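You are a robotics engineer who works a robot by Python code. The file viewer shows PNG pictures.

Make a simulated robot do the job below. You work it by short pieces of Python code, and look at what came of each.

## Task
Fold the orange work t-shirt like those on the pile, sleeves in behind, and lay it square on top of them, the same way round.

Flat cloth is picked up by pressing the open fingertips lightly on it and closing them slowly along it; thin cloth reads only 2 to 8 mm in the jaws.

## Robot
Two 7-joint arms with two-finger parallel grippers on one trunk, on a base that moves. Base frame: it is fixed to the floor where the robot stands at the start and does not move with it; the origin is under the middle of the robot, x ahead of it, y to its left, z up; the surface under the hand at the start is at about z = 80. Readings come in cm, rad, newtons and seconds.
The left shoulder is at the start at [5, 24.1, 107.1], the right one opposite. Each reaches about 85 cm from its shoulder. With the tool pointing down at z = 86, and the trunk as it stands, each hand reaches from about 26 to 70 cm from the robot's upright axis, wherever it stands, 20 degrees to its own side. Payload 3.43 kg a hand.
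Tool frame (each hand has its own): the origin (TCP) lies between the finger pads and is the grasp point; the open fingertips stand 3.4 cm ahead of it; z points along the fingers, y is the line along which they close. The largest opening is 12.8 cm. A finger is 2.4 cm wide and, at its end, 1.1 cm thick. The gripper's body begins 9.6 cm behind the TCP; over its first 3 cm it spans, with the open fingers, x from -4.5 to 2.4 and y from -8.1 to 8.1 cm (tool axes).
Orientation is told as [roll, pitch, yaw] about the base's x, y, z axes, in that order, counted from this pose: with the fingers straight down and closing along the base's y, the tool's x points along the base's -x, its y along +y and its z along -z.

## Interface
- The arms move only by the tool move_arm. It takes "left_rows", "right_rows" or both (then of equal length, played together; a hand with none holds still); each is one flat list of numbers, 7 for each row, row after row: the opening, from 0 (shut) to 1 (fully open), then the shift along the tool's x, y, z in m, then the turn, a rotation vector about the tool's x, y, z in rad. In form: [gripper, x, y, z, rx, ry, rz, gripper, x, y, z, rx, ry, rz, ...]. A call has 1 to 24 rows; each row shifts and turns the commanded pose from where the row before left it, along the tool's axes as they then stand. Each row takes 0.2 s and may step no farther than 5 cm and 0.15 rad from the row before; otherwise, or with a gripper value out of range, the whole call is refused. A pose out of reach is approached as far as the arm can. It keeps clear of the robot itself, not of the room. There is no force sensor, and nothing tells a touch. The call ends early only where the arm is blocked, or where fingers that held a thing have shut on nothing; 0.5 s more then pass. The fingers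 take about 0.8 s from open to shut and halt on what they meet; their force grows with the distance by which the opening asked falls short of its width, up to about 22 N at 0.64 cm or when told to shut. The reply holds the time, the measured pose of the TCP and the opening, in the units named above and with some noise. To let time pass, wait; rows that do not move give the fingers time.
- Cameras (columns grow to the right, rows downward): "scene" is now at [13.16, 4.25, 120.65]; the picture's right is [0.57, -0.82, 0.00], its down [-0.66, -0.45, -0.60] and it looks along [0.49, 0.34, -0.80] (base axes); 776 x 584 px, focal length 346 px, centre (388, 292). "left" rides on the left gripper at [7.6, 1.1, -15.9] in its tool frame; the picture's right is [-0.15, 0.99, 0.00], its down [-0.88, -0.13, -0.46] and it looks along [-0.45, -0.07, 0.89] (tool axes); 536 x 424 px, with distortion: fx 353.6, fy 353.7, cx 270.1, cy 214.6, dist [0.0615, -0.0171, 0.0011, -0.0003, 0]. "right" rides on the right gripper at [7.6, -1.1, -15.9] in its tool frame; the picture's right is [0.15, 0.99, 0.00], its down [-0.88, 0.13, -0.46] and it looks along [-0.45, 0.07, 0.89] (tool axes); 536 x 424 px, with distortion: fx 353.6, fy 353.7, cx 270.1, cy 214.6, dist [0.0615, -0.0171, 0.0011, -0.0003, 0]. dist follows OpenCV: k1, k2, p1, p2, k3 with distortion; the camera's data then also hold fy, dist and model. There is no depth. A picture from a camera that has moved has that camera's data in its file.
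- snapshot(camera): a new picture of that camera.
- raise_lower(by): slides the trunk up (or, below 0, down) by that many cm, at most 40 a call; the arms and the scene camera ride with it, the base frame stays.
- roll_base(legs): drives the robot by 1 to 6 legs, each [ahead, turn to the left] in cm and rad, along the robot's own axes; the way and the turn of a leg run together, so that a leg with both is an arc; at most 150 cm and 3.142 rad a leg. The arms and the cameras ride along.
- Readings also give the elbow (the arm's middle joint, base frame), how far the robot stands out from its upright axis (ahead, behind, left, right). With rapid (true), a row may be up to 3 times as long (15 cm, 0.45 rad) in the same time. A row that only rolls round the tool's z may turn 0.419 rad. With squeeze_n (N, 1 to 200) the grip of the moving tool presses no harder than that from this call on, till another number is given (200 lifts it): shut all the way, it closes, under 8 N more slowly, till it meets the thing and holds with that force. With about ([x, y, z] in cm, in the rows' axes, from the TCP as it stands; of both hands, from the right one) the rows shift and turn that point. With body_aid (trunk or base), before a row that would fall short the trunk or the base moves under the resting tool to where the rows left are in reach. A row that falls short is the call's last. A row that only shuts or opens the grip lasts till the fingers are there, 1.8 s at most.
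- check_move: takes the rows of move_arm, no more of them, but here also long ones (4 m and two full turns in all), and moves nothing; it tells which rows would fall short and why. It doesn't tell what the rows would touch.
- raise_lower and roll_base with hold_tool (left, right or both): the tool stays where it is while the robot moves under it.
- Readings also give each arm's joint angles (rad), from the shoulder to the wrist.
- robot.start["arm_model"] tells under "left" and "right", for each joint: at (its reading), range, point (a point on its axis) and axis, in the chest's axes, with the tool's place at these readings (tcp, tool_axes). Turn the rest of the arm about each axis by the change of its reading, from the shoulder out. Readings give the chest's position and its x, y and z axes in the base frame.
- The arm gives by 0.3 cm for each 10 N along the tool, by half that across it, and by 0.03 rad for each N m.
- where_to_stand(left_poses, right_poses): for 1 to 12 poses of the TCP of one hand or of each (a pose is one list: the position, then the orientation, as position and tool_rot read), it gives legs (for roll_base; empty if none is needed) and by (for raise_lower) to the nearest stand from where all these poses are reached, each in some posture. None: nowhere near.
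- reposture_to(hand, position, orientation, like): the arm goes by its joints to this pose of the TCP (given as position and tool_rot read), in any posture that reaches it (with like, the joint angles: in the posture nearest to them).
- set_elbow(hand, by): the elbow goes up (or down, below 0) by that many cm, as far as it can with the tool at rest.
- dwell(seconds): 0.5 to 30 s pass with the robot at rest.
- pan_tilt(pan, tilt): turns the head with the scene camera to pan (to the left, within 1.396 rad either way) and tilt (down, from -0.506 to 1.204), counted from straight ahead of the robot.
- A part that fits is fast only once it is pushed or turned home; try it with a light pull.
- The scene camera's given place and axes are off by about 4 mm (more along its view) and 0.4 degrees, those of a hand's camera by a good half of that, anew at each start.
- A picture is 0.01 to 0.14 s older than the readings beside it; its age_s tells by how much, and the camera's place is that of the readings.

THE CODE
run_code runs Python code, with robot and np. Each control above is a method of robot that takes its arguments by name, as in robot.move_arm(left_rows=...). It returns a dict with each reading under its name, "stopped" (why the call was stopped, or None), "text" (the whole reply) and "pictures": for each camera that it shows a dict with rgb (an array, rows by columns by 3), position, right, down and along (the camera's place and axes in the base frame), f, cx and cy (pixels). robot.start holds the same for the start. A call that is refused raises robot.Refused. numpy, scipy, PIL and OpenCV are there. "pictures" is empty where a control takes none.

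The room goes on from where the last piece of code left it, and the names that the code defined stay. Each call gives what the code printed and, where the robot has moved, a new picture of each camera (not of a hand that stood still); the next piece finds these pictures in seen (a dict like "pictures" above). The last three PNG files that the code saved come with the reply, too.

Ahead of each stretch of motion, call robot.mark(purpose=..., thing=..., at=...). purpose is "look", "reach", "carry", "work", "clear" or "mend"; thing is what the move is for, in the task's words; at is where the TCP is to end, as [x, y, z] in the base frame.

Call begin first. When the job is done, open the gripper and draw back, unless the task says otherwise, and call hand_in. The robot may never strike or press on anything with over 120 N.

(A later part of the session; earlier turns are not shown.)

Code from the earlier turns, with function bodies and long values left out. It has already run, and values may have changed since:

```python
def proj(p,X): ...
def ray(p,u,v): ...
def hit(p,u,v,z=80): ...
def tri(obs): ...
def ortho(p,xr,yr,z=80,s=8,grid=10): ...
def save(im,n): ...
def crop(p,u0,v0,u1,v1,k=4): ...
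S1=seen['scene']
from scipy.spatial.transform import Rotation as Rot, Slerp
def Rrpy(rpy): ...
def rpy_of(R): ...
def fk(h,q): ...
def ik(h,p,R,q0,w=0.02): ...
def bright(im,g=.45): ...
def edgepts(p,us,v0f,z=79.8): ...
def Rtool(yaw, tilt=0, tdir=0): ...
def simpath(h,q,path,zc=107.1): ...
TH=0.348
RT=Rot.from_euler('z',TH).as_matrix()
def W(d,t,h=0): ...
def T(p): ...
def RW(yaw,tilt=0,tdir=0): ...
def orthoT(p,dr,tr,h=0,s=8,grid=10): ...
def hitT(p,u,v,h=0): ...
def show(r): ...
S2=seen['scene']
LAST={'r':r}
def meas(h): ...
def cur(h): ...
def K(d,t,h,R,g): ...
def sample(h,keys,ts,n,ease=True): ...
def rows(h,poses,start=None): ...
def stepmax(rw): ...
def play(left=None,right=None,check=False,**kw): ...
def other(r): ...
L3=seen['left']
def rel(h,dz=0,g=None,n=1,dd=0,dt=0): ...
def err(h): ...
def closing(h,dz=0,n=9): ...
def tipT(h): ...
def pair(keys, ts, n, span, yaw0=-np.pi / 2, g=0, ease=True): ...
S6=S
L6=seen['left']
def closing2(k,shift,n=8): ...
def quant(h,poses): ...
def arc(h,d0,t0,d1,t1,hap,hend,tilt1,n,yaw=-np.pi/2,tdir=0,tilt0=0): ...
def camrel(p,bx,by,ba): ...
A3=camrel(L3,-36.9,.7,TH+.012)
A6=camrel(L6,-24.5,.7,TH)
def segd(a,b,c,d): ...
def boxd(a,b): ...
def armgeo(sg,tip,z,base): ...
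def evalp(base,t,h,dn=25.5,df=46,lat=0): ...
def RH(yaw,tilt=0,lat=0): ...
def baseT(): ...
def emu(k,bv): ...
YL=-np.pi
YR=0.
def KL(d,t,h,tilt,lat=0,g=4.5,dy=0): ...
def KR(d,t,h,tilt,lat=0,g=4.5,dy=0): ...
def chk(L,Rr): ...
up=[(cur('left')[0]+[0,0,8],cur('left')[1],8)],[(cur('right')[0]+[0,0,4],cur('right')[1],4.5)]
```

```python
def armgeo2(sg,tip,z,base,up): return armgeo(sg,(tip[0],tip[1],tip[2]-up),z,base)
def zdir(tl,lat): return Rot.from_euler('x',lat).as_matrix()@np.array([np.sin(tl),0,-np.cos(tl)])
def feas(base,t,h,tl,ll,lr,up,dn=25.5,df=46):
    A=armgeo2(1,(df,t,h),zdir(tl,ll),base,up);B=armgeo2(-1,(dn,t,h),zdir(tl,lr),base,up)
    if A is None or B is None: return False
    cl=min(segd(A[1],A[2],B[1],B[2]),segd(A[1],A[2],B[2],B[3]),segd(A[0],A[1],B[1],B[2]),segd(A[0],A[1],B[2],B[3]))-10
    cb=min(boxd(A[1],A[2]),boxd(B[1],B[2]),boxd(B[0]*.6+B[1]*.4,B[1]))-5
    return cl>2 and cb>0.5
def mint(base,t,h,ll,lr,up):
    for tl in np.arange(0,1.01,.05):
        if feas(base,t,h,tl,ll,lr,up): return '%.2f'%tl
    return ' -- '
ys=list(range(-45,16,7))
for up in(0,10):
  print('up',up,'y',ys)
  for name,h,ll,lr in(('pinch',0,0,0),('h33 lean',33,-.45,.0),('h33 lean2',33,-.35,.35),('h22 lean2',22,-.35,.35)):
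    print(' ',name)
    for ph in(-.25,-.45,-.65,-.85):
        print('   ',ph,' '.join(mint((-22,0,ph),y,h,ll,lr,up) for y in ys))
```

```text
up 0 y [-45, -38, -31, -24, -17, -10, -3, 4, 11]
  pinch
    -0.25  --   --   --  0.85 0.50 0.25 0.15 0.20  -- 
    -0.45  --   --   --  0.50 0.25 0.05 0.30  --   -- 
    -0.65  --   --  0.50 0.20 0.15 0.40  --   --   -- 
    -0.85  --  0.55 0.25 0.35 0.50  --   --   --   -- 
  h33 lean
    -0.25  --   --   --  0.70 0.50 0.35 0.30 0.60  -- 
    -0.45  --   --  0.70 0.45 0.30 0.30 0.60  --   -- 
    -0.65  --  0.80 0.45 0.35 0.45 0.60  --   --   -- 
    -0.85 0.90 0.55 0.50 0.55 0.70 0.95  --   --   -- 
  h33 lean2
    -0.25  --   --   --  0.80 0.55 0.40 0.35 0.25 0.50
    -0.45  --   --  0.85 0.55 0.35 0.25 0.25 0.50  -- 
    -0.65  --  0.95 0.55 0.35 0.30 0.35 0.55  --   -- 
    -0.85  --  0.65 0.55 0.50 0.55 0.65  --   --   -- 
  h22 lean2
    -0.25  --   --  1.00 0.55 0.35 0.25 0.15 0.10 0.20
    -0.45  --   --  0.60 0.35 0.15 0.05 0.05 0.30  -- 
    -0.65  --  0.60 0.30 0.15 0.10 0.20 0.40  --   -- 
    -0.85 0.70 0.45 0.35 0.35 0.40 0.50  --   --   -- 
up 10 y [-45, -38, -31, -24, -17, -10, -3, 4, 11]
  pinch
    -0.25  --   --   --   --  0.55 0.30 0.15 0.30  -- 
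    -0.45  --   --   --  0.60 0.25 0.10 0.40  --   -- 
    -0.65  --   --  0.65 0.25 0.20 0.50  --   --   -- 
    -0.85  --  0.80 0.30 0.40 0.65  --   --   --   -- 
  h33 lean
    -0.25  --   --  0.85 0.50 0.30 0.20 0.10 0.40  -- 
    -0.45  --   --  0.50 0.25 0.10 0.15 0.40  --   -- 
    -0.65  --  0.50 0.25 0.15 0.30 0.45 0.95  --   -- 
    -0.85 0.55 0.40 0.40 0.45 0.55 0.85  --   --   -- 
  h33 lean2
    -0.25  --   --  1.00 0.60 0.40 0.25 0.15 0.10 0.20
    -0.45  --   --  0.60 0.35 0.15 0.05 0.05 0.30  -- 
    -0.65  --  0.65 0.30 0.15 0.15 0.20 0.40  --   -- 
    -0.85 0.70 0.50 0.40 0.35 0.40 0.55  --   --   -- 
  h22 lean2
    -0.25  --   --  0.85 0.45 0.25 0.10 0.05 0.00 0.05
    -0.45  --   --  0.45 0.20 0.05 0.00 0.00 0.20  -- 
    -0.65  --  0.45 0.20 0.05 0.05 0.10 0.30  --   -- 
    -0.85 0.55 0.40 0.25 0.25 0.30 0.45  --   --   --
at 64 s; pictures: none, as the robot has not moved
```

```python
robot.mark(purpose="clear", thing="orange t-shirt, smoothed sleeve", at=(cur('left')[0]+[0,0,8]).round(1).tolist())
r=other(robot.raise_lower(by=8)); show(r)
S=robot.snapshot(camera='scene')['pictures']['scene']; save(orthoT(S,(12,62),(-50,50),h=.6,s=10,grid=5),'a.png')
BV=(-22,-.9,-.82); tl=.3
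L=[KL(47,-30.2,9,tl,.05),KL(47,-30.2,0.3,tl,.05),KL(47,-33,16,tl+.08,-.2),KL(47,-39,32,tl+.2,-.45),KL(47,-28,31,tl+.15,-.4),KL(47,-15,23,tl,-.35)]
Rr=[KR(26.5,-30.2,9,tl,.05),KR(26.5,-30.2,0.3,tl,.05),KR(26.5,-33,16,tl+.08,0),KR(26.5,-39,32,tl+.2,0),KR(26.5,-28,31,tl+.15,.2),KR(26.5,-15,23,tl,.35)]
print(chk([emu(k,BV) for k in L],[emu(k,BV) for k in Rr]))
L2_=[emu(k,BV) for k in L]+[emu(L[-1],(-22,-.9,a)) for a in(-.6,-.4,-.25)]+[emu(k,(-22,-.9,-.25)) for k in(KL(47,-4,13,tl,-.2),KL(47,4,2,tl,-.1))]
R2_=[emu(k,BV) for k in Rr]+[emu(Rr[-1],(-22,-.9,a)) for a in(-.6,-.4,-.25)]+[emu(k,(-22,-.9,-.25)) for k in(KR(26.5,-4,13,tl,.2),KR(26.5,4,2,tl,0))]
print(chk(L2_,R2_))
```

```text
t 65.4 stopped None
left tip [37.42 19.5   8.67] gap 12.56 q [1.681, 0.37, -1.787, 0.956, -1.408, 1.449, 2.143] elb [10. 34. 38.]
right tip [ 31.27 -30.16  13.4 ] gap 4.45 q [1.719, 0.475, -1.765, 0.749, -1.323, 1.826, -1.306] elb [  8. -36.  39.]
base [-24.6   0.2] 0.002 chest z 114.98 out [70.0, 28.0, 40.0, 43.0]
every row is in reach
every row is in reach
at 65 s; pictures: scene, right, left, a.png
```

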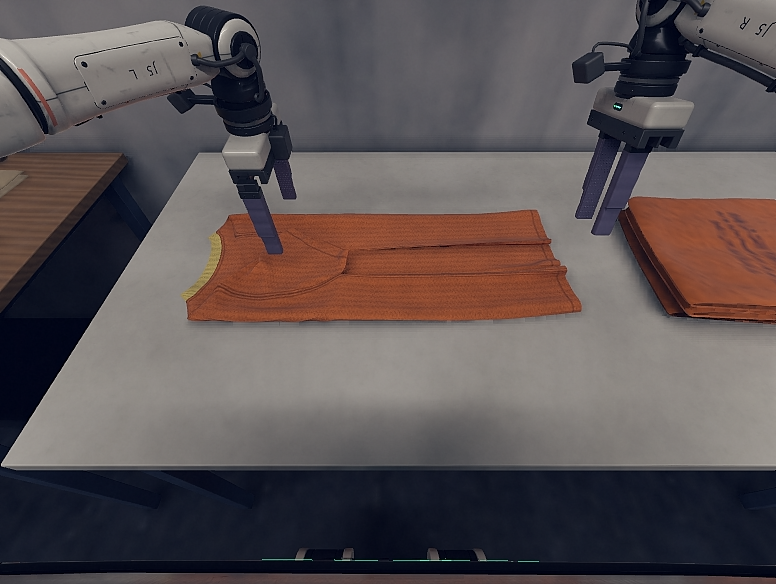

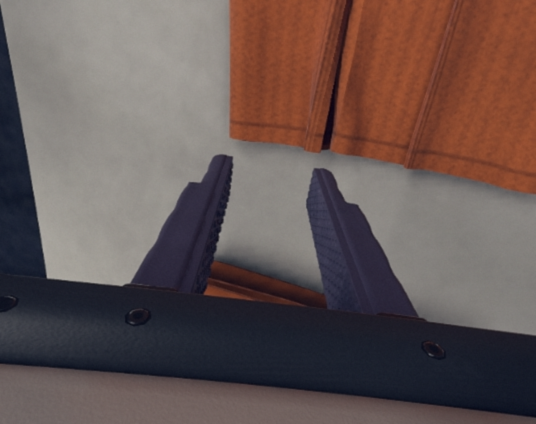

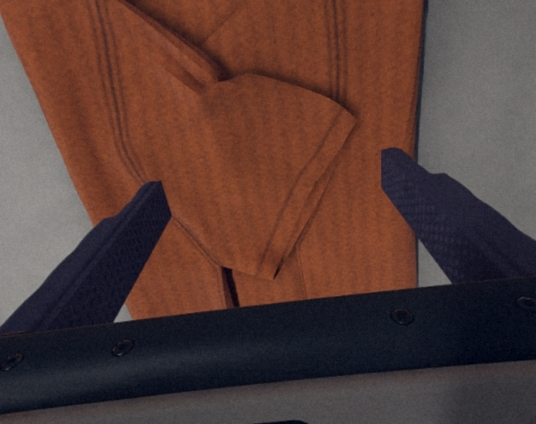

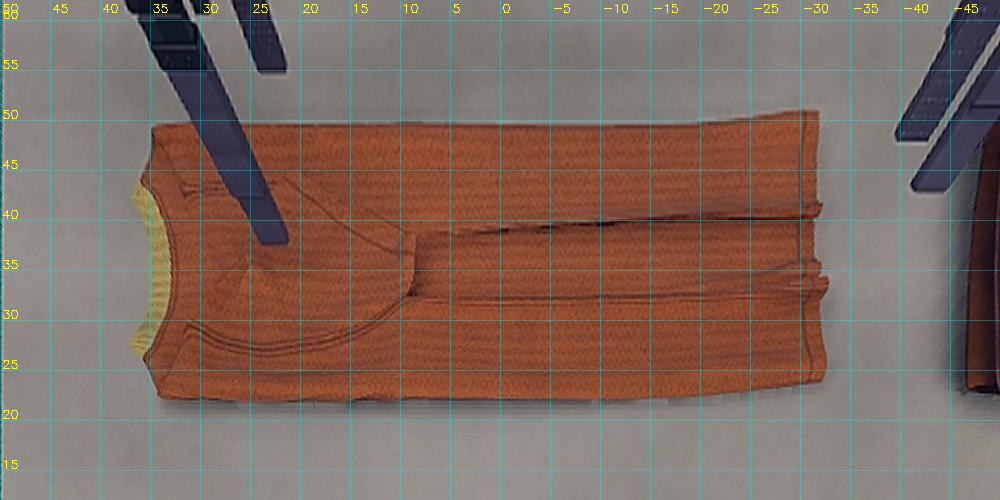

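```python
S8=S
robot.mark(purpose="reach", thing="orange t-shirt, both corners of the hem", at=KR(26.8,-30.2,0.3,tl,.05)[0].round(1).tolist())
pl=quant('left',sample('left',[emu(KL(47,-30.2,9,tl,.05,g=4.8),BV)],[1],22)); pr=quant('right',sample('right',[emu(KR(26.8,-30.2,9,tl,.05,g=4.9),BV)],[1],22))
c=play(pl,pr,check=True)
if 'every row' in c['text']:
    r=play(pl,pr); show(r)
    if not r['stopped']:
        r=other(robot.roll_base(legs=[[2.9,-0.82]])); show(r)
```

```text
{'left_rows': (np.float64(0.72), np.float64(0.048)), 'right_rows': (np.float64(2.71), np.float64(0.145))}
every row is in reach
t 70.3 stopped None
left tip [43.77 30.83  9.03] gap 4.82 q [1.667, 0.305, -1.881, 0.665, -1.587, 1.403, 1.192] elb [10. 32. 37.]
right tip [30.19 16.04  8.99] gap 4.74 q [1.583, -0.159, -1.602, 0.958, -1.588, 1.251, -2.827] elb [ 11. -17.  35.]
base [-24.6   0.2] 0.002 chest z 114.98 out [73.0, 28.0, 38.0, 30.0]
t 73.2 stopped None
left tip [ 46.57 -29.98   9.03] gap 4.82 q [1.669, 0.314, -1.881, 0.682, -1.59, 1.398, 1.197] elb [25. -4. 37.]
right tip [ 26.48 -30.13   9.02] gap 4.74 q [1.583, -0.159, -1.602, 0.958, -1.588, 1.25, -2.826] elb [-11. -38.  35.]
base [-22.   -0.6] -0.821 chest z 114.98 out [73.0, 28.0, 38.0, 30.0]
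at 73 s; pictures: scene, right, left
```

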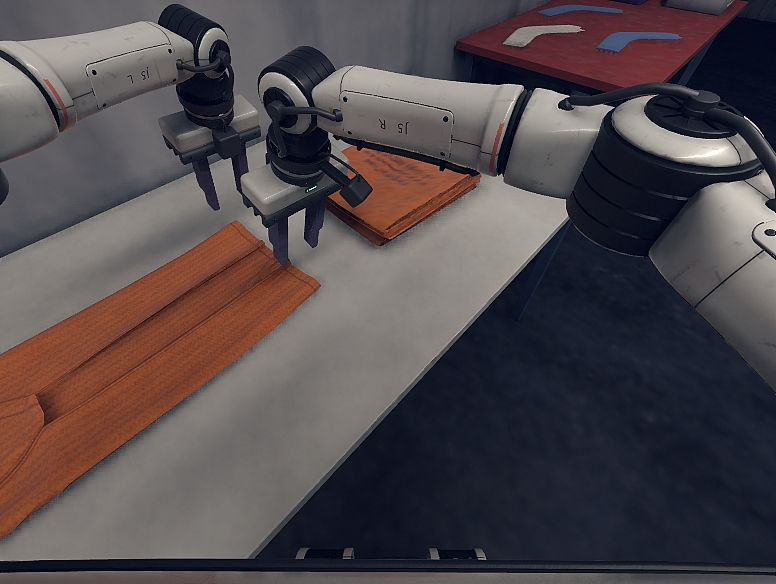

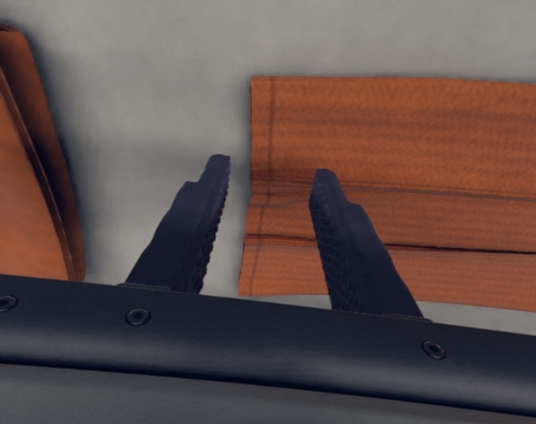

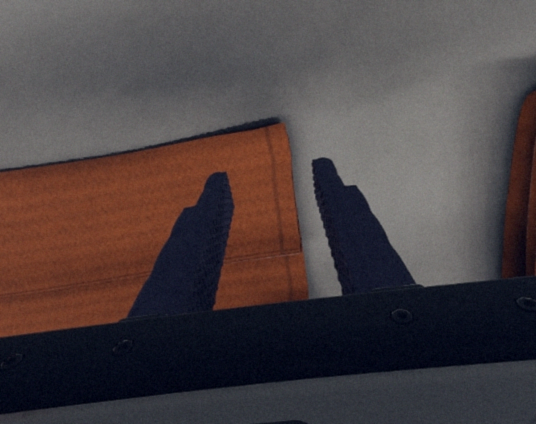

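```python
S9=seen['scene'];L9=seen['left'];R9=seen['right']
for nm,obs in{'near corner':[(R9,252,76),(S9,320,286),(S8,581,310)],'far corner':[(L9,283,123),(R9,238,294),(S9,237,220),(S8,537,210)]}.items():
    a,b=tri(obs);print(nm,T(a).round(2),b)
print('near hem edge',hitT(R9,251,110,.6).round(2),hitT(R9,252,150,.6).round(2),'far hem edge',hitT(L9,293,160,.6).round(2),hitT(L9,297,200,.6).round(2))
```

```text
near corner [ 23.81 -31.88   0.79] [0.2, 0.31, 0.2]
far corner [ 50.07 -31.16   1.31] [0.4, 0.36, 0.4, 0.35]
near hem edge [ 26.67 -31.67   0.6 ] [ 30.21 -31.25   0.6 ] far hem edge [ 47.43 -31.27   0.6 ] [ 44.16 -31.18   0.6 ]
at 73 s; pictures: none, as the robot has not moved
```

```python
gl,gr=cur('left')[2],cur('right')[2]
pl=sample('left',[KL(47,-29.5,3,tl,.05,g=gl),KL(47,-29.5,.3,tl,.05,g=gl)],[.55,1],8); pr=sample('right',[KR(27,-29.95,3,tl,.05,g=gr),KR(27,-29.95,.3,tl,.05,g=gr)],[.55,1],8)
r=play(pl,pr); show(r); print(err('left'),err('right'))
```

```text
t 75.1 stopped None
left tip [ 46.97 -29.51   0.63] gap 4.82 q [1.518, 0.286, -1.897, 0.606, -1.62, 1.26, 1.196] elb [25. -5. 33.]
right tip [ 27.   -29.94   0.6 ] gap 4.75 q [1.435, -0.206, -1.677, 0.857, -1.649, 1.119, -2.876] elb [-10. -37.  31.]
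base [-22.   -0.6] -0.821 chest z 115.0 out [73.0, 28.0, 38.0, 30.0]
0.33 0.3
at 75 s; pictures: scene, right, left
```

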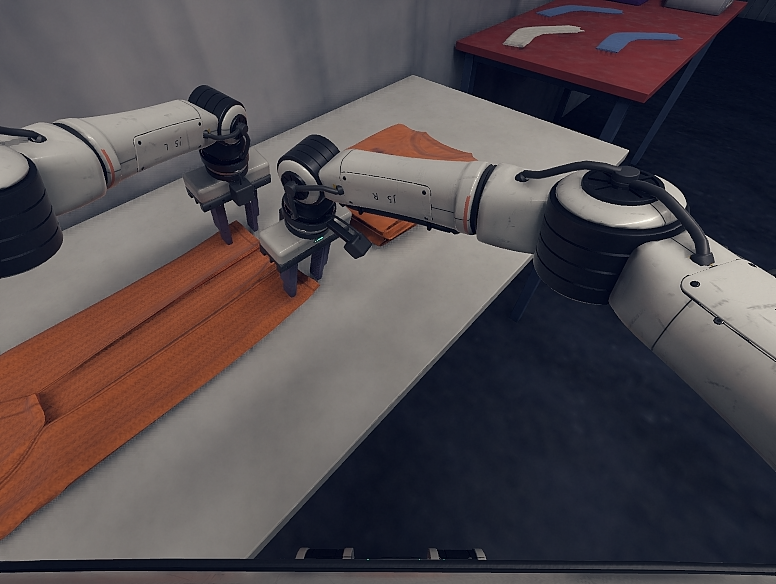

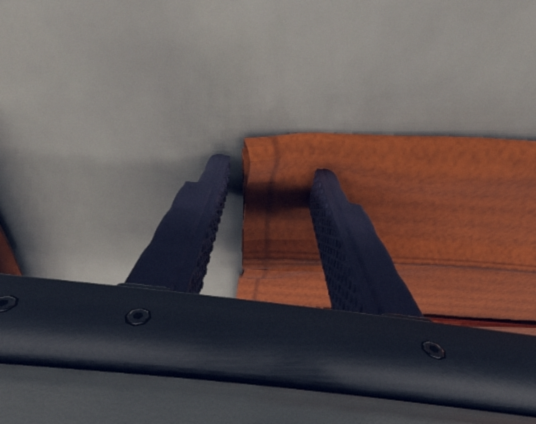

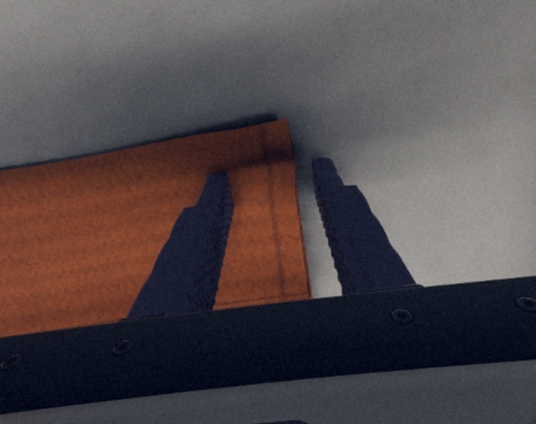

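```python
n=9
pl=[KL(47,-29.5,.33,tl,.05+.05*(i+1)/n,g=4.8*(1-(i+1)/n)) for i in range(n)]; pl+=[pl[-1]]*2
pr=[KR(27,-29.95,.33,tl,.05+.05*(i+1)/n,g=4.75*(1-(i+1)/n)) for i in range(n)]; pr+=[pr[-1]]*2
r=play(pl,pr); show(r); print(err('left'),err('right'))
```

```text
t 77.5 stopped None
left tip [ 47.  -29.5   0.7] gap 0.74 q [1.492, 0.188, -1.895, 0.426, -1.609, 1.307, 1.11] elb [23. -8. 32.]
right tip [ 27.03 -29.88   0.67] gap 0.66 q [1.422, -0.197, -1.649, 0.829, -1.613, 1.121, -2.923] elb [-10. -37.  30.]
base [-22.   -0.6] -0.821 chest z 114.98 out [74.0, 28.0, 34.0, 30.0]
0.37 0.34
at 78 s; pictures: scene, right, left
```

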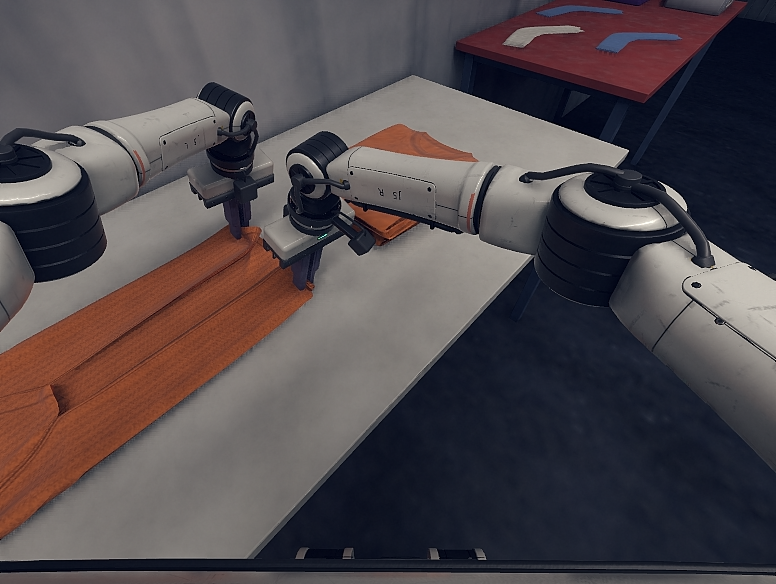

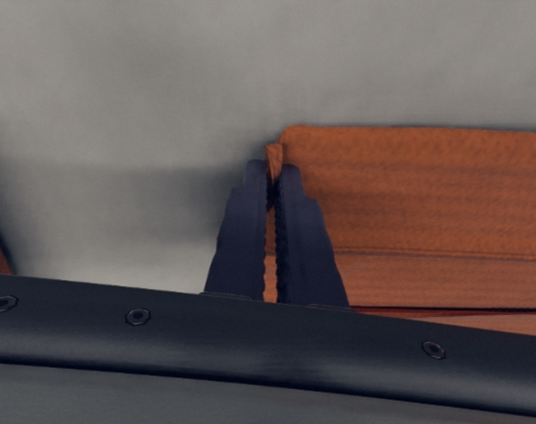

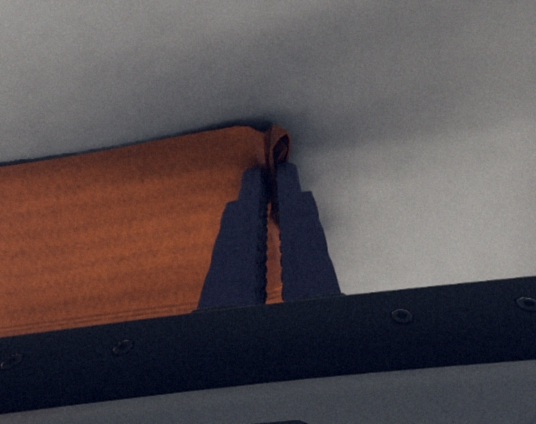

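```python
DN,DF=25.5,46.0
kl=[KL(46.8,-30.5,6,tl+.02,-.03,0),KL(46.3,-33.5,17,tl+.08,-.22,0),KL(DF,-38.5,32,tl+.18,-.45,0)]
kr=[KR(26.6,-30.8,6,tl+.02,.05,0),KR(25.9,-33.5,17,tl+.08,0,0),KR(DN,-38.5,32,tl+.18,0,0)]
pl=sample('left',kl,[.6,1.6,3],16); pr=sample('right',kr,[.6,1.6,3],16)
robot.mark(purpose="work", thing="orange t-shirt: fold the hem up to the shoulders", at=KR(DN,3,2,tl)[0].round(1).tolist())
c=play(pl,pr,check=True)
if 'every row' in c['text']:
    r=play(pl,pr); show(r)
    S=robot.snapshot(camera='scene')['pictures']['scene']; save(orthoT(S,(12,62),(-50,30),h=.5,s=10,grid=5),'a.png')
```

```text
{'left_rows': (np.float64(2.79), np.float64(0.049)), 'right_rows': (np.float64(2.83), np.float64(0.019))}
every row is in reach
t 81.2 stopped None
left tip [ 45.99 -38.57  32.  ] gap 0.54 q [1.986, 0.417, -1.751, 0.939, -1.656, 1.271, 1.478] elb [25. -0. 46.]
right tip [ 25.5  -38.41  31.94] gap 0.56 q [1.911, -0.009, -1.396, 0.897, -1.466, 1.44, -3.011] elb [-15. -40.  46.]
base [-22.   -0.6] -0.821 chest z 114.98 out [76.0, 28.0, 42.0, 29.0]
at 81 s; pictures: scene, right, left, a.png
```

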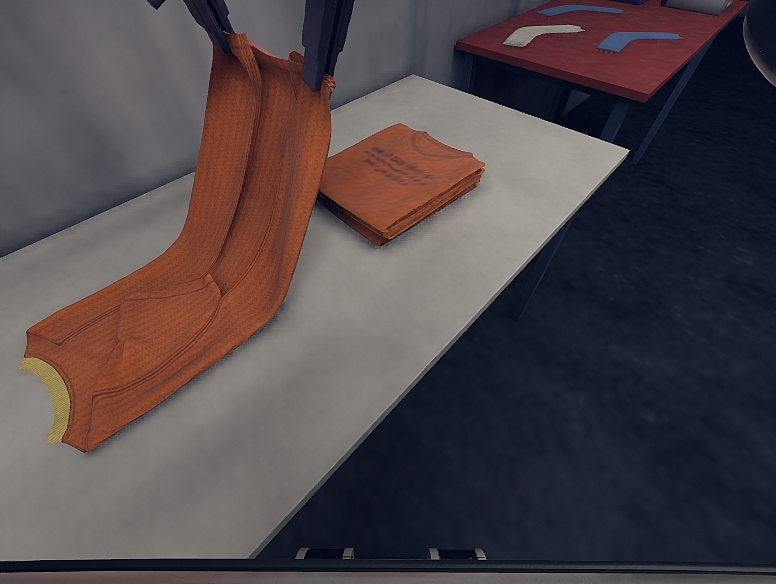

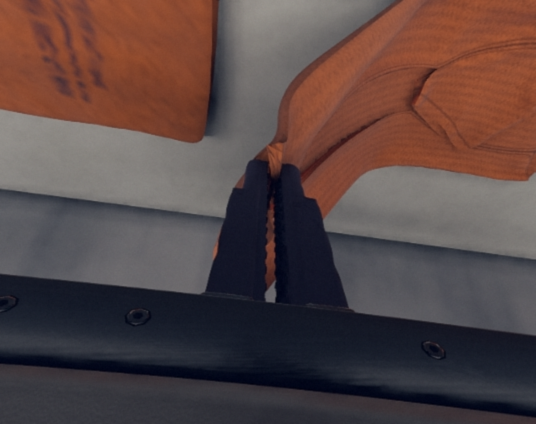

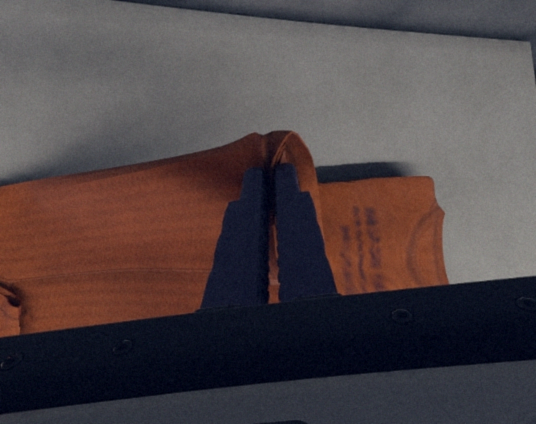

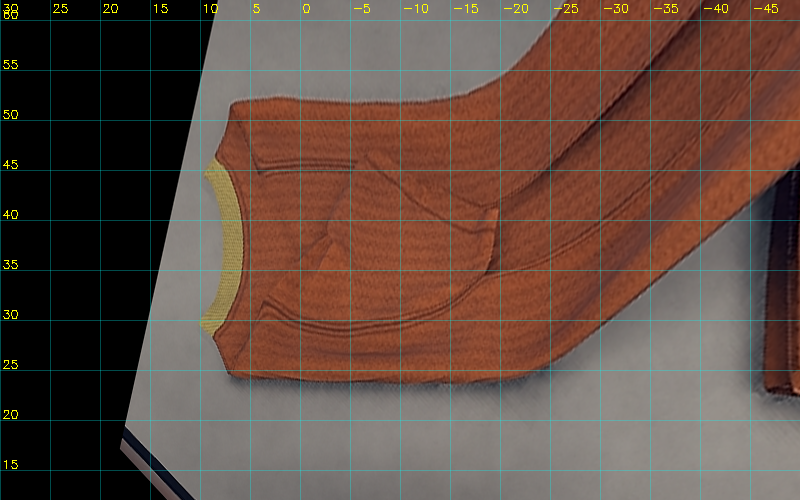

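```python
S10=S; R10=seen['right']; L10=seen['left']
save(bright(crop(S10,190,10,360,130,6),.75),'a.png')
save(np.hstack([bright(crop(L10,200,100,350,250,4),.6),bright(crop(R10,200,100,350,250,4),.6)]),'b.png')
for nm,obs in{'far shoulder':[(S10,26,331),(R10,528,180)],'sleeve corner':[(S10,209,274),(R10,414,105),(L10,18,305)],'pile far-left':[(R10,203,140),(S8,631,198)],'pile far-right':[(L10,431,178),(S10,402,123)],'pile collar':[(L10,444,213),(S10,424,131)]}.items():
    a,b=tri(obs);print(nm,T(a).round(2),b)
print(hitT(S10,86,450,.6),hitT(S10,26,331,1))
```

```text
far shoulder [50.17  6.6   1.8 ] [0.25, 0.25]
sleeve corner [ 38.18 -19.1    3.3 ] [0.27, 0.26, 0.04]
pile far-left [ 47.22 -47.53   6.57] [0.2, 0.2]
pile far-right [ 47.45 -80.59   4.51] [0.34, 0.34]
pile collar [ 41.2  -82.46   4.08] [0.04, 0.04]
[24.6878565   6.89748719  0.6       ] [50.8377075   6.75683842  1.        ]
at 81 s; pictures: a.png, b.png
```

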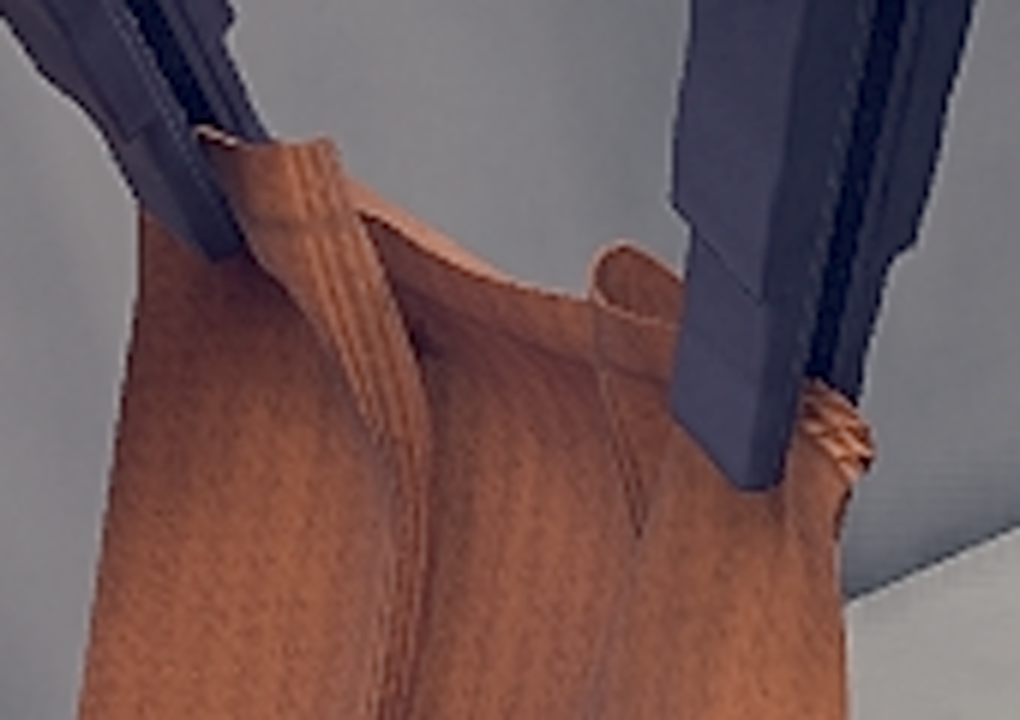

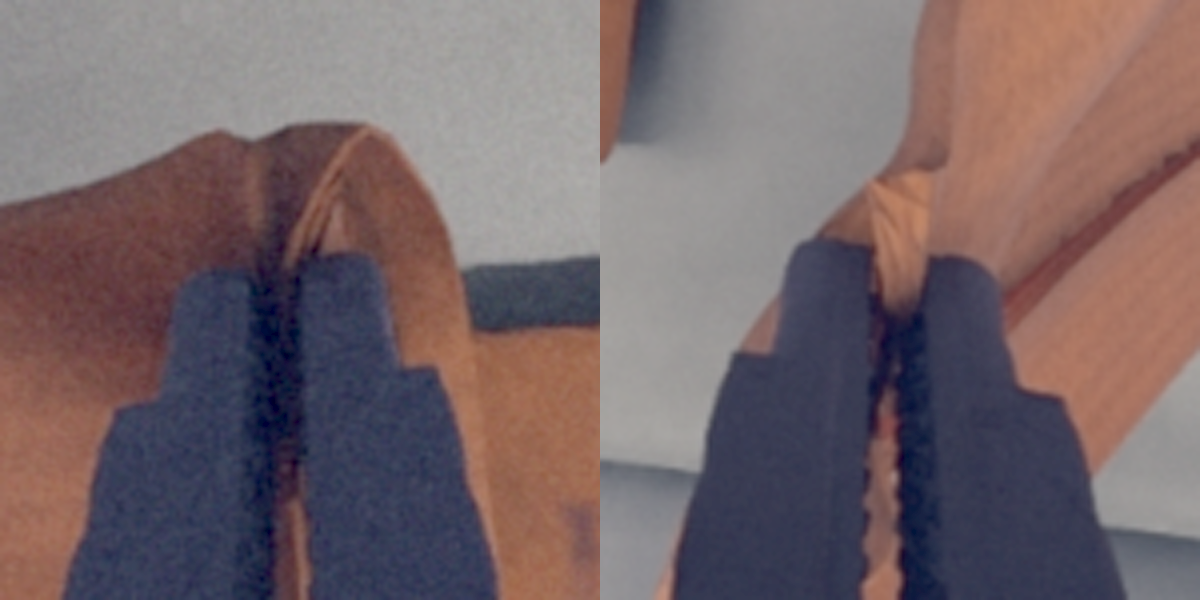

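```python
DN,DF=27.2,47.7
kl=[KL(46.8,-28,30.5,tl+.14,-.4,0),KL(DF,-15,21,tl+.03,-.35,0)]
kr=[KR(26.3,-28,30.5,tl+.14,.18,0),KR(DN,-15,21,tl+.03,.35,0)]
pl=sample('left',kl,[1,2.3],13); pr=sample('right',kr,[1,2.3],13)
b=baseT()
for hd in(-.25,-.15):
    bv=(b[0],b[1],hd)
    print(hd,chk(pl+[emu(pl[-1],(b[0],b[1],a)) for a in(-.6,-.4,hd)]+[emu(k,bv) for k in(KL(DF,-5,11,tl,-.2,0),KL(DF,2.3,2,tl,-.15,0),KL(48.5,5,.8,.25,-.05,0))],
          pr+[emu(pr[-1],(b[0],b[1],a)) for a in(-.6,-.4,hd)]+[emu(k,bv) for k in(KR(DN,-5,11,tl,.15,0),KR(DN,2.3,2,tl,-.05,0),KR(26.5,5,.8,.25,-.05,0))]))
```

```text
-0.25 right hand would fall short: row 19 (row 19: the arm would meet the robot's body; short by 1.0 cm and 0.017 rad; no clear posture reaches the last pose from here; it does with the tool turned by [0.209, 0.14, 0.035] rad about the base axes; with body_aid the robot looks for a place from which the rows are in reach)
-0.15 every row is in reach
at 82 s; pictures: scene
```

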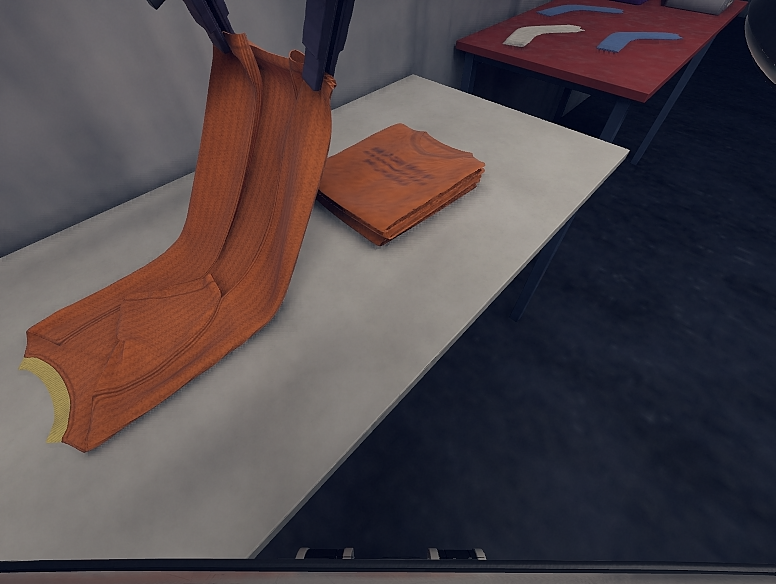

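```python
r=play(pl,pr); show(r)
if not r['stopped']:
    r=other(robot.roll_base(legs=[[0,0.65]],hold_tool='both')); show(r); print(r['text'][:300])
    S=robot.snapshot(camera='scene')['pictures']['scene']; save(orthoT(S,(12,62),(-50,30),h=.5,s=10,grid=5),'a.png')
```

```text
t 85.0 stopped None
left tip [ 47.66 -15.07  20.98] gap 0.54 q [1.997, 1.162, -1.813, 1.611, -1.62, 1.29, 1.339] elb [28. 21. 40.]
right tip [ 27.23 -15.03  20.88] gap 0.54 q [1.709, -0.286, -1.396, 0.965, -1.379, 1.309, -2.649] elb [ -9. -34.  39.]
base [-22.   -0.6] -0.821 chest z 114.98 out [60.0, 28.0, 58.0, 30.0]
t 91.1 stopped None
left tip [ 47.71 -14.75  20.99] gap 0.54 q [1.761, -0.077, -1.623, 0.511, -1.417, 1.223, 0.831] elb [16. 13. 41.]
right tip [ 27.25 -14.78  20.93] gap 0.54 q [1.712, 0.672, -1.435, 1.798, -1.497, 1.297, -2.11] elb [  1. -47.  39.]
base [-21.8  -0.6] -0.17 chest z 115.04 out [72.0, 28.0, 30.0, 48.0]
time_s: 91.1
left_position: [79.19, 14.2, 104.01]
left_tool_rot: [0.368, 0.314, -2.667]
left_finger_gap: 0.54
left_joint angles: [1.761, -0.077, -1.623, 0.511, -1.417, 1.223, 0.831]
left_elbow: [41.3, 28.8, 120.7]
right_position: [60.75, 5.14, 103.95]
right_tool_rot: [0.367, -0.309, 0.241]
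right_fin
at 91 s; pictures: scene, right, left, a.png
```

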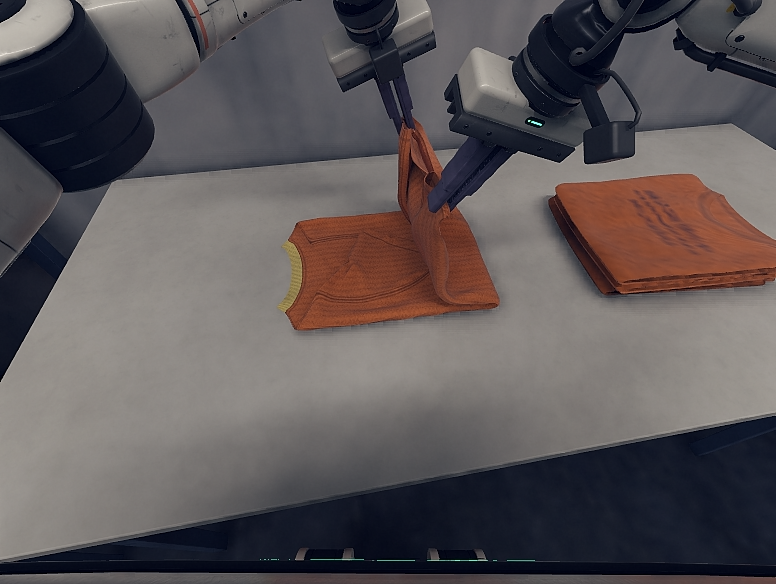

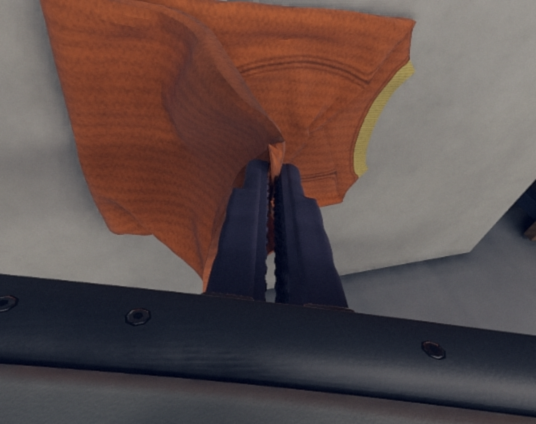

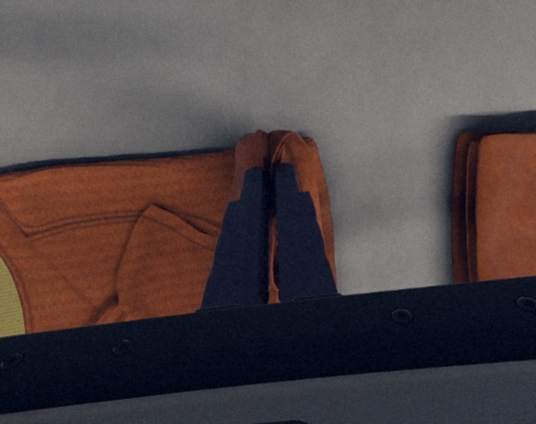

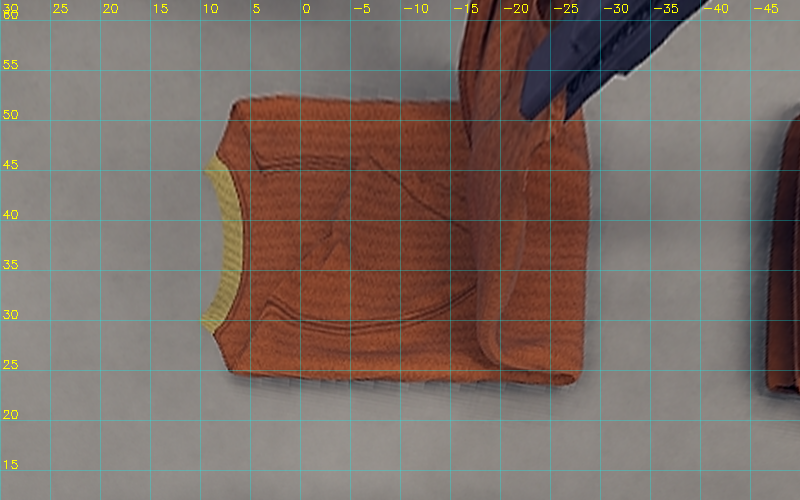

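```python
S11=S; L11=seen['left']
kl=[KL(DF,-5,12.2,tl,-.25,0),KL(DF,1,5.5,tl,-.2,0),KL(DF,3.8,2.0,tl,-.2,0)]
kr=[KR(DN,-5,12.2,tl,.15,0),KR(DN,1,5.5,tl,0,0),KR(DN,3.8,2.0,tl,-.08,0)]
pl=sample('left',kl,[1.3,2.3,3],15); pr=sample('right',kr,[1.3,2.3,3],15)
c=play(pl,pr,check=True)
if 'every row' in c['text']:
    r=play(pl,pr); show(r)
    S=robot.snapshot(camera='scene')['pictures']['scene']; save(orthoT(S,(15,60),(-40,20),h=1,s=14,grid=5),'a.png'); save(bright(crop(S,250,190,520,350,4),.75),'b.png')
```

```text
{'left_rows': (np.float64(2.48), np.float64(0.02)), 'right_rows': (np.float64(2.59), np.float64(0.04))}
every row is in reach
t 94.9 stopped None
left tip [47.69  3.83  2.02] gap 0.61 q [1.527, 0.419, -1.775, 1.033, -1.578, 1.009, 0.843] elb [17. 28. 33.]
right tip [27.16  3.83  2.05] gap 0.58 q [1.548, -0.206, -1.789, 1.272, -1.845, 1.365, -1.777] elb [ 10. -22.  34.]
base [-21.8  -0.6] -0.17 chest z 115.04 out [71.0, 28.0, 42.0, 30.0]
at 95 s; pictures: scene, right, left, a.png, b.png
```

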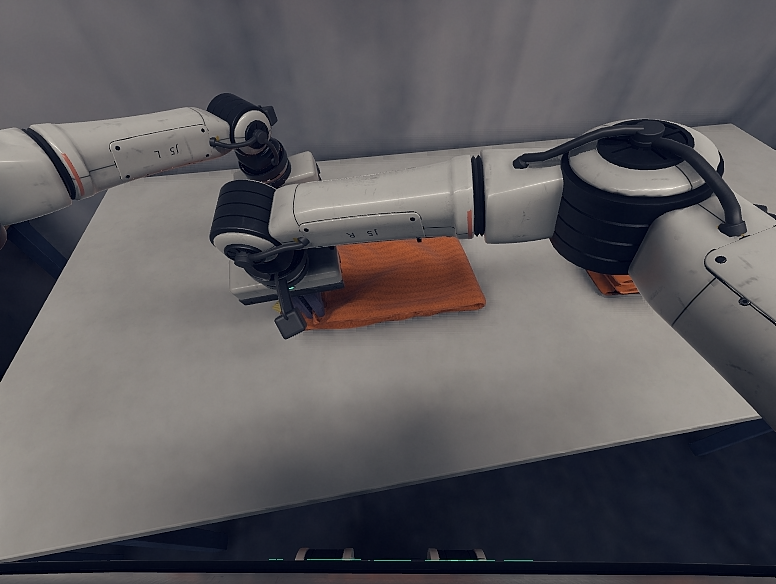

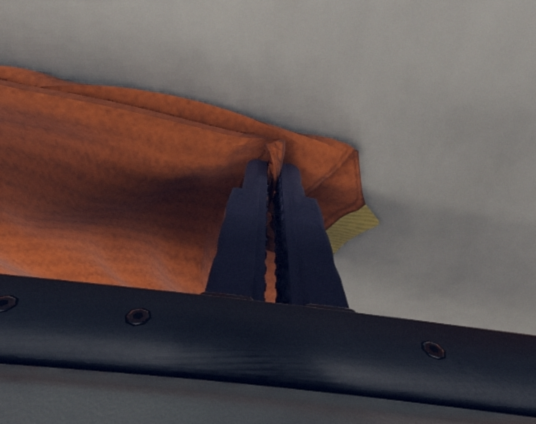

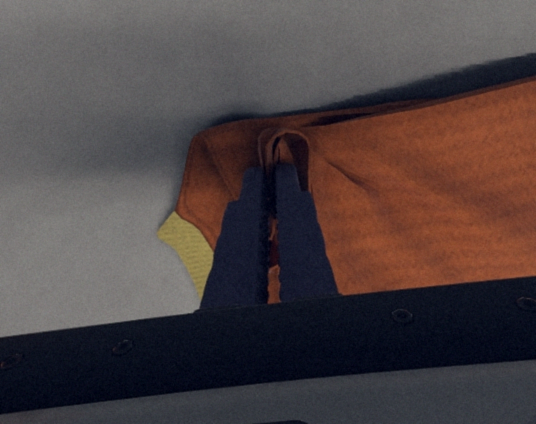

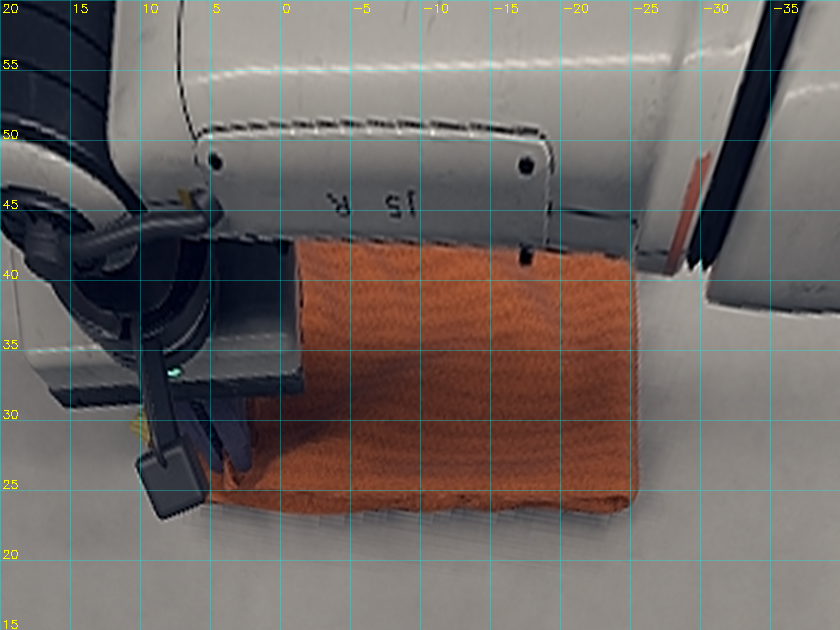

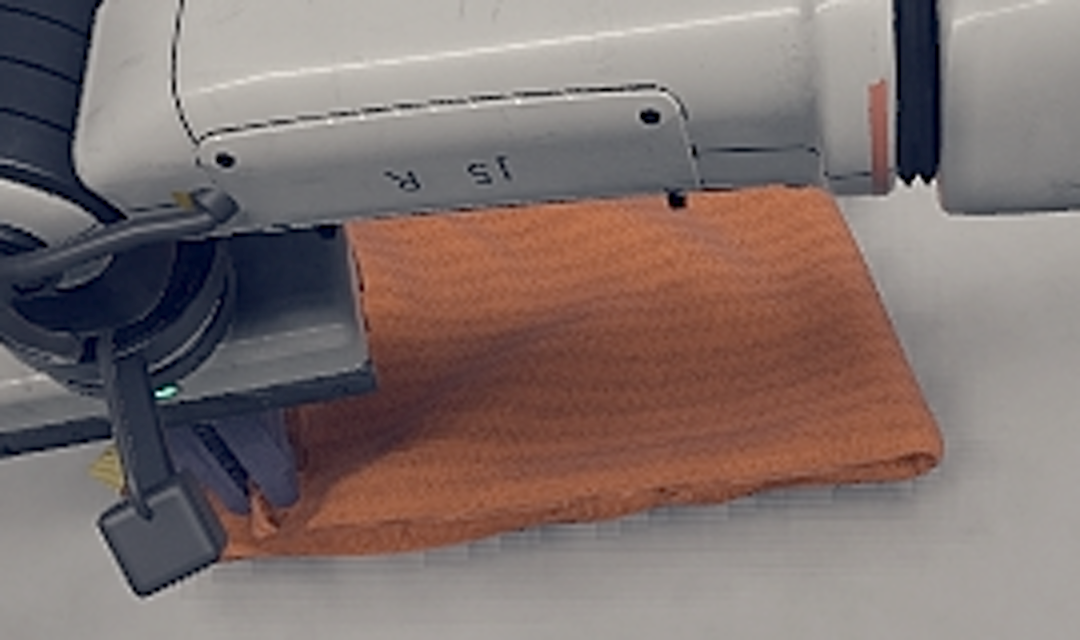

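```python
S12=S;L12=seen['left'];R12=seen['right']
print('near shoulder',hitT(R12,358,150,.6).round(1),'near neck',hitT(R12,365,205,.4).round(1),'near collar tip',hitT(R12,381,222,.3).round(1))
print('far shoulder',hitT(L12,194,134,1.2).round(1),'far neck',hitT(L12,175,210,.4).round(1),hitT(L12,157,233,.3).round(1))
print('fold',hitT(S12,486,302,1.2).round(1),hitT(S12,458,240,1.5).round(1))
save(bright(crop(S11,540,160,776,310,4),.8),'a.png')
save(bright(crop(S10,310,110,500,260,5),.8),'b.png')
save(np.vstack([np.hstack([orthoT(p,(17,56),(-88,-42),h=4.5,s=11,grid=5) for p in pp]) for pp in((S10,S11),(R10,L10))]),'c.png')
```

```text
near shoulder [24.9  8.3  0.6] near neck [29.  10.1  0.4] near collar tip [30.3 11.6  0.3]
far shoulder [51.   7.7  1.2] far neck [46.8  9.6  0.4] [45.5 10.9  0.3]
fold [ 24.4 -25.4   1.2] [ 39.8 -25.    1.5]
at 95 s; pictures: a.png, b.png, c.png
```

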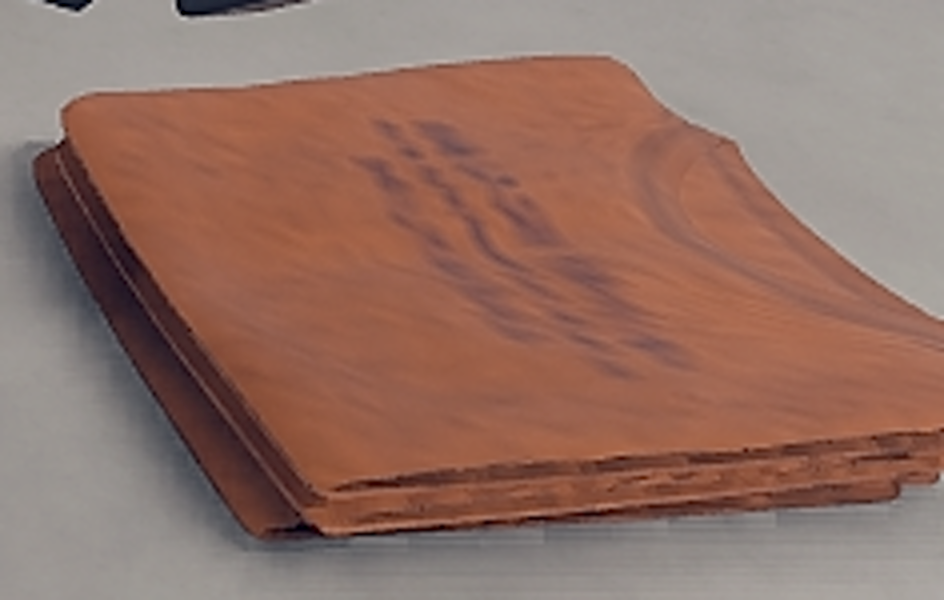

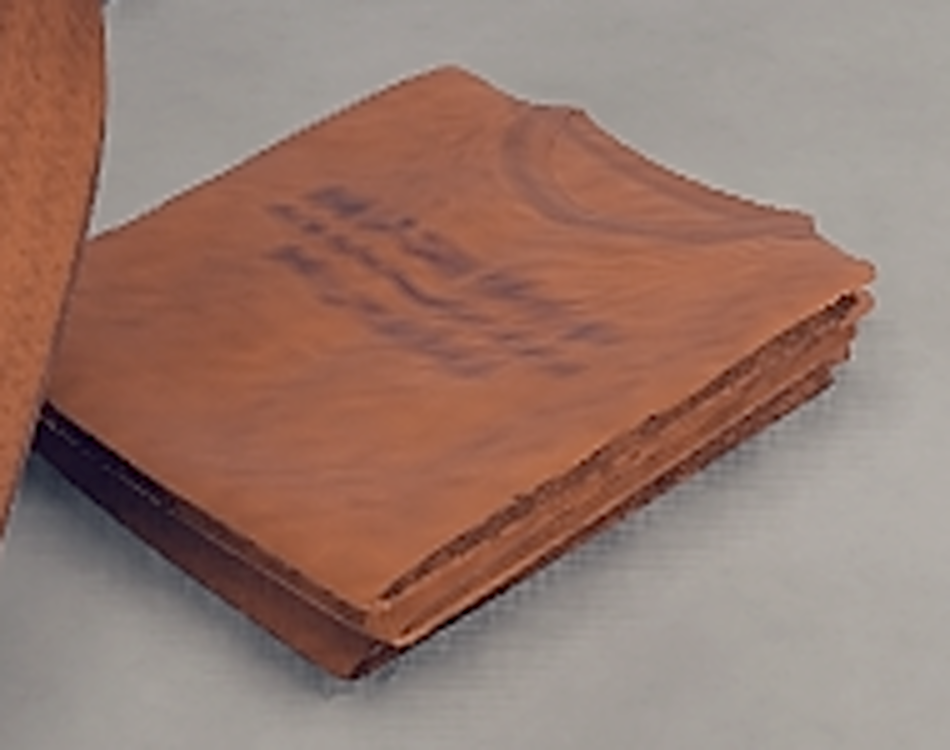

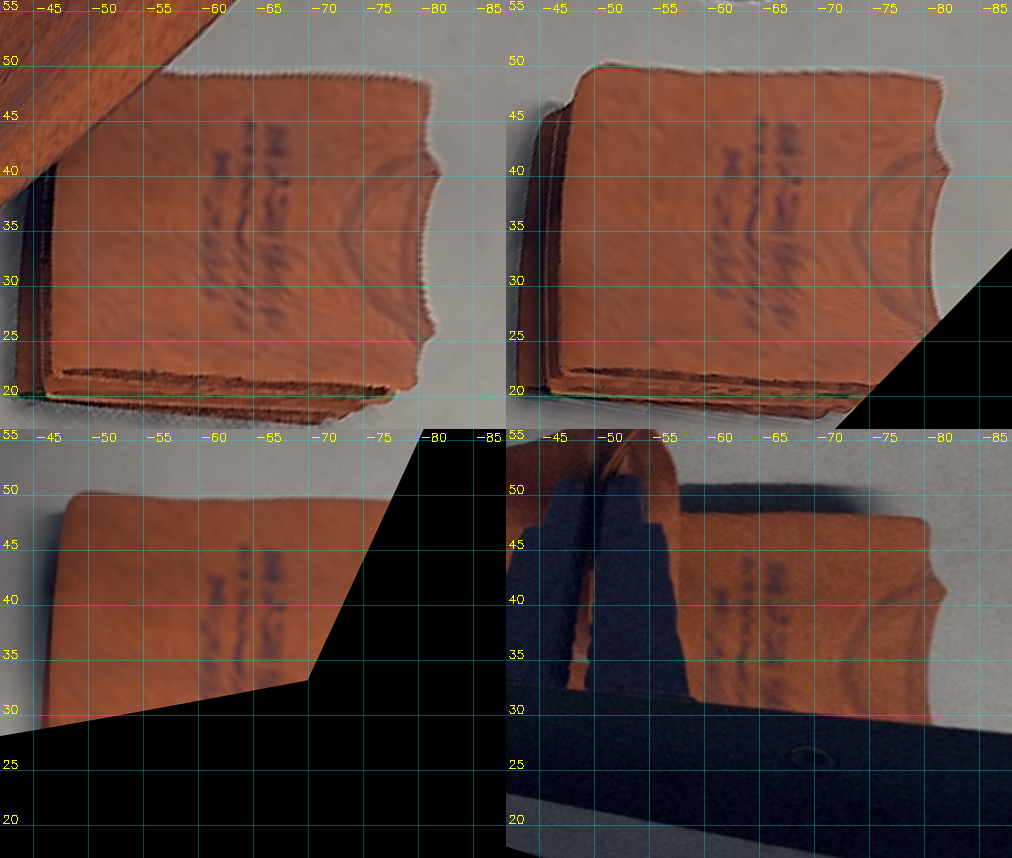

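```python
pl=[];pr=[]
for f,g in((.25,1.4),(.5,2.2),(.75,3.0),(1,3.8)):
    pl.append(KL(DF,3.8+1.5*f,2+.3*f,tl,-.2+.1*f,g)); pr.append(KR(DN,3.8+1.5*f,2+.2*f,tl,-.08+.05*f,g))
for t,hh in((6.1,2.4),(6.9,2.6),(7.3,3.6),(7.2,5.4),(6.5,7.5),(5.5,9)):
    pl.append(KL(DF,t,hh,tl,-.1,3.8)); pr.append(KR(DN,t,hh,tl,0.0+.02*hh,3.8))
robot.mark(purpose="clear", thing="orange t-shirt, hem", at=pr[-1][0].round(1).tolist())
c=play(pl,pr,check=True)
if 'every row' in c['text']:
    r=play(pl,pr); show(r)
```

```text
{'left_rows': (np.float64(2.21), np.float64(0.025)), 'right_rows': (np.float64(2.24), np.float64(0.078))}
every row is in reach
t 97.5 stopped None
left tip [47.73  5.52  9.02] gap 3.84 q [1.663, 0.41, -1.77, 1.051, -1.573, 1.196, 0.846] elb [17. 28. 37.]
right tip [27.18  5.52  8.98] gap 3.78 q [1.606, -0.026, -1.63, 1.459, -1.785, 1.276, -1.759] elb [ 10. -27.  36.]
base [-21.8  -0.6] -0.17 chest z 115.04 out [71.0, 28.0, 42.0, 29.0]
at 98 s; pictures: scene, right, left
```

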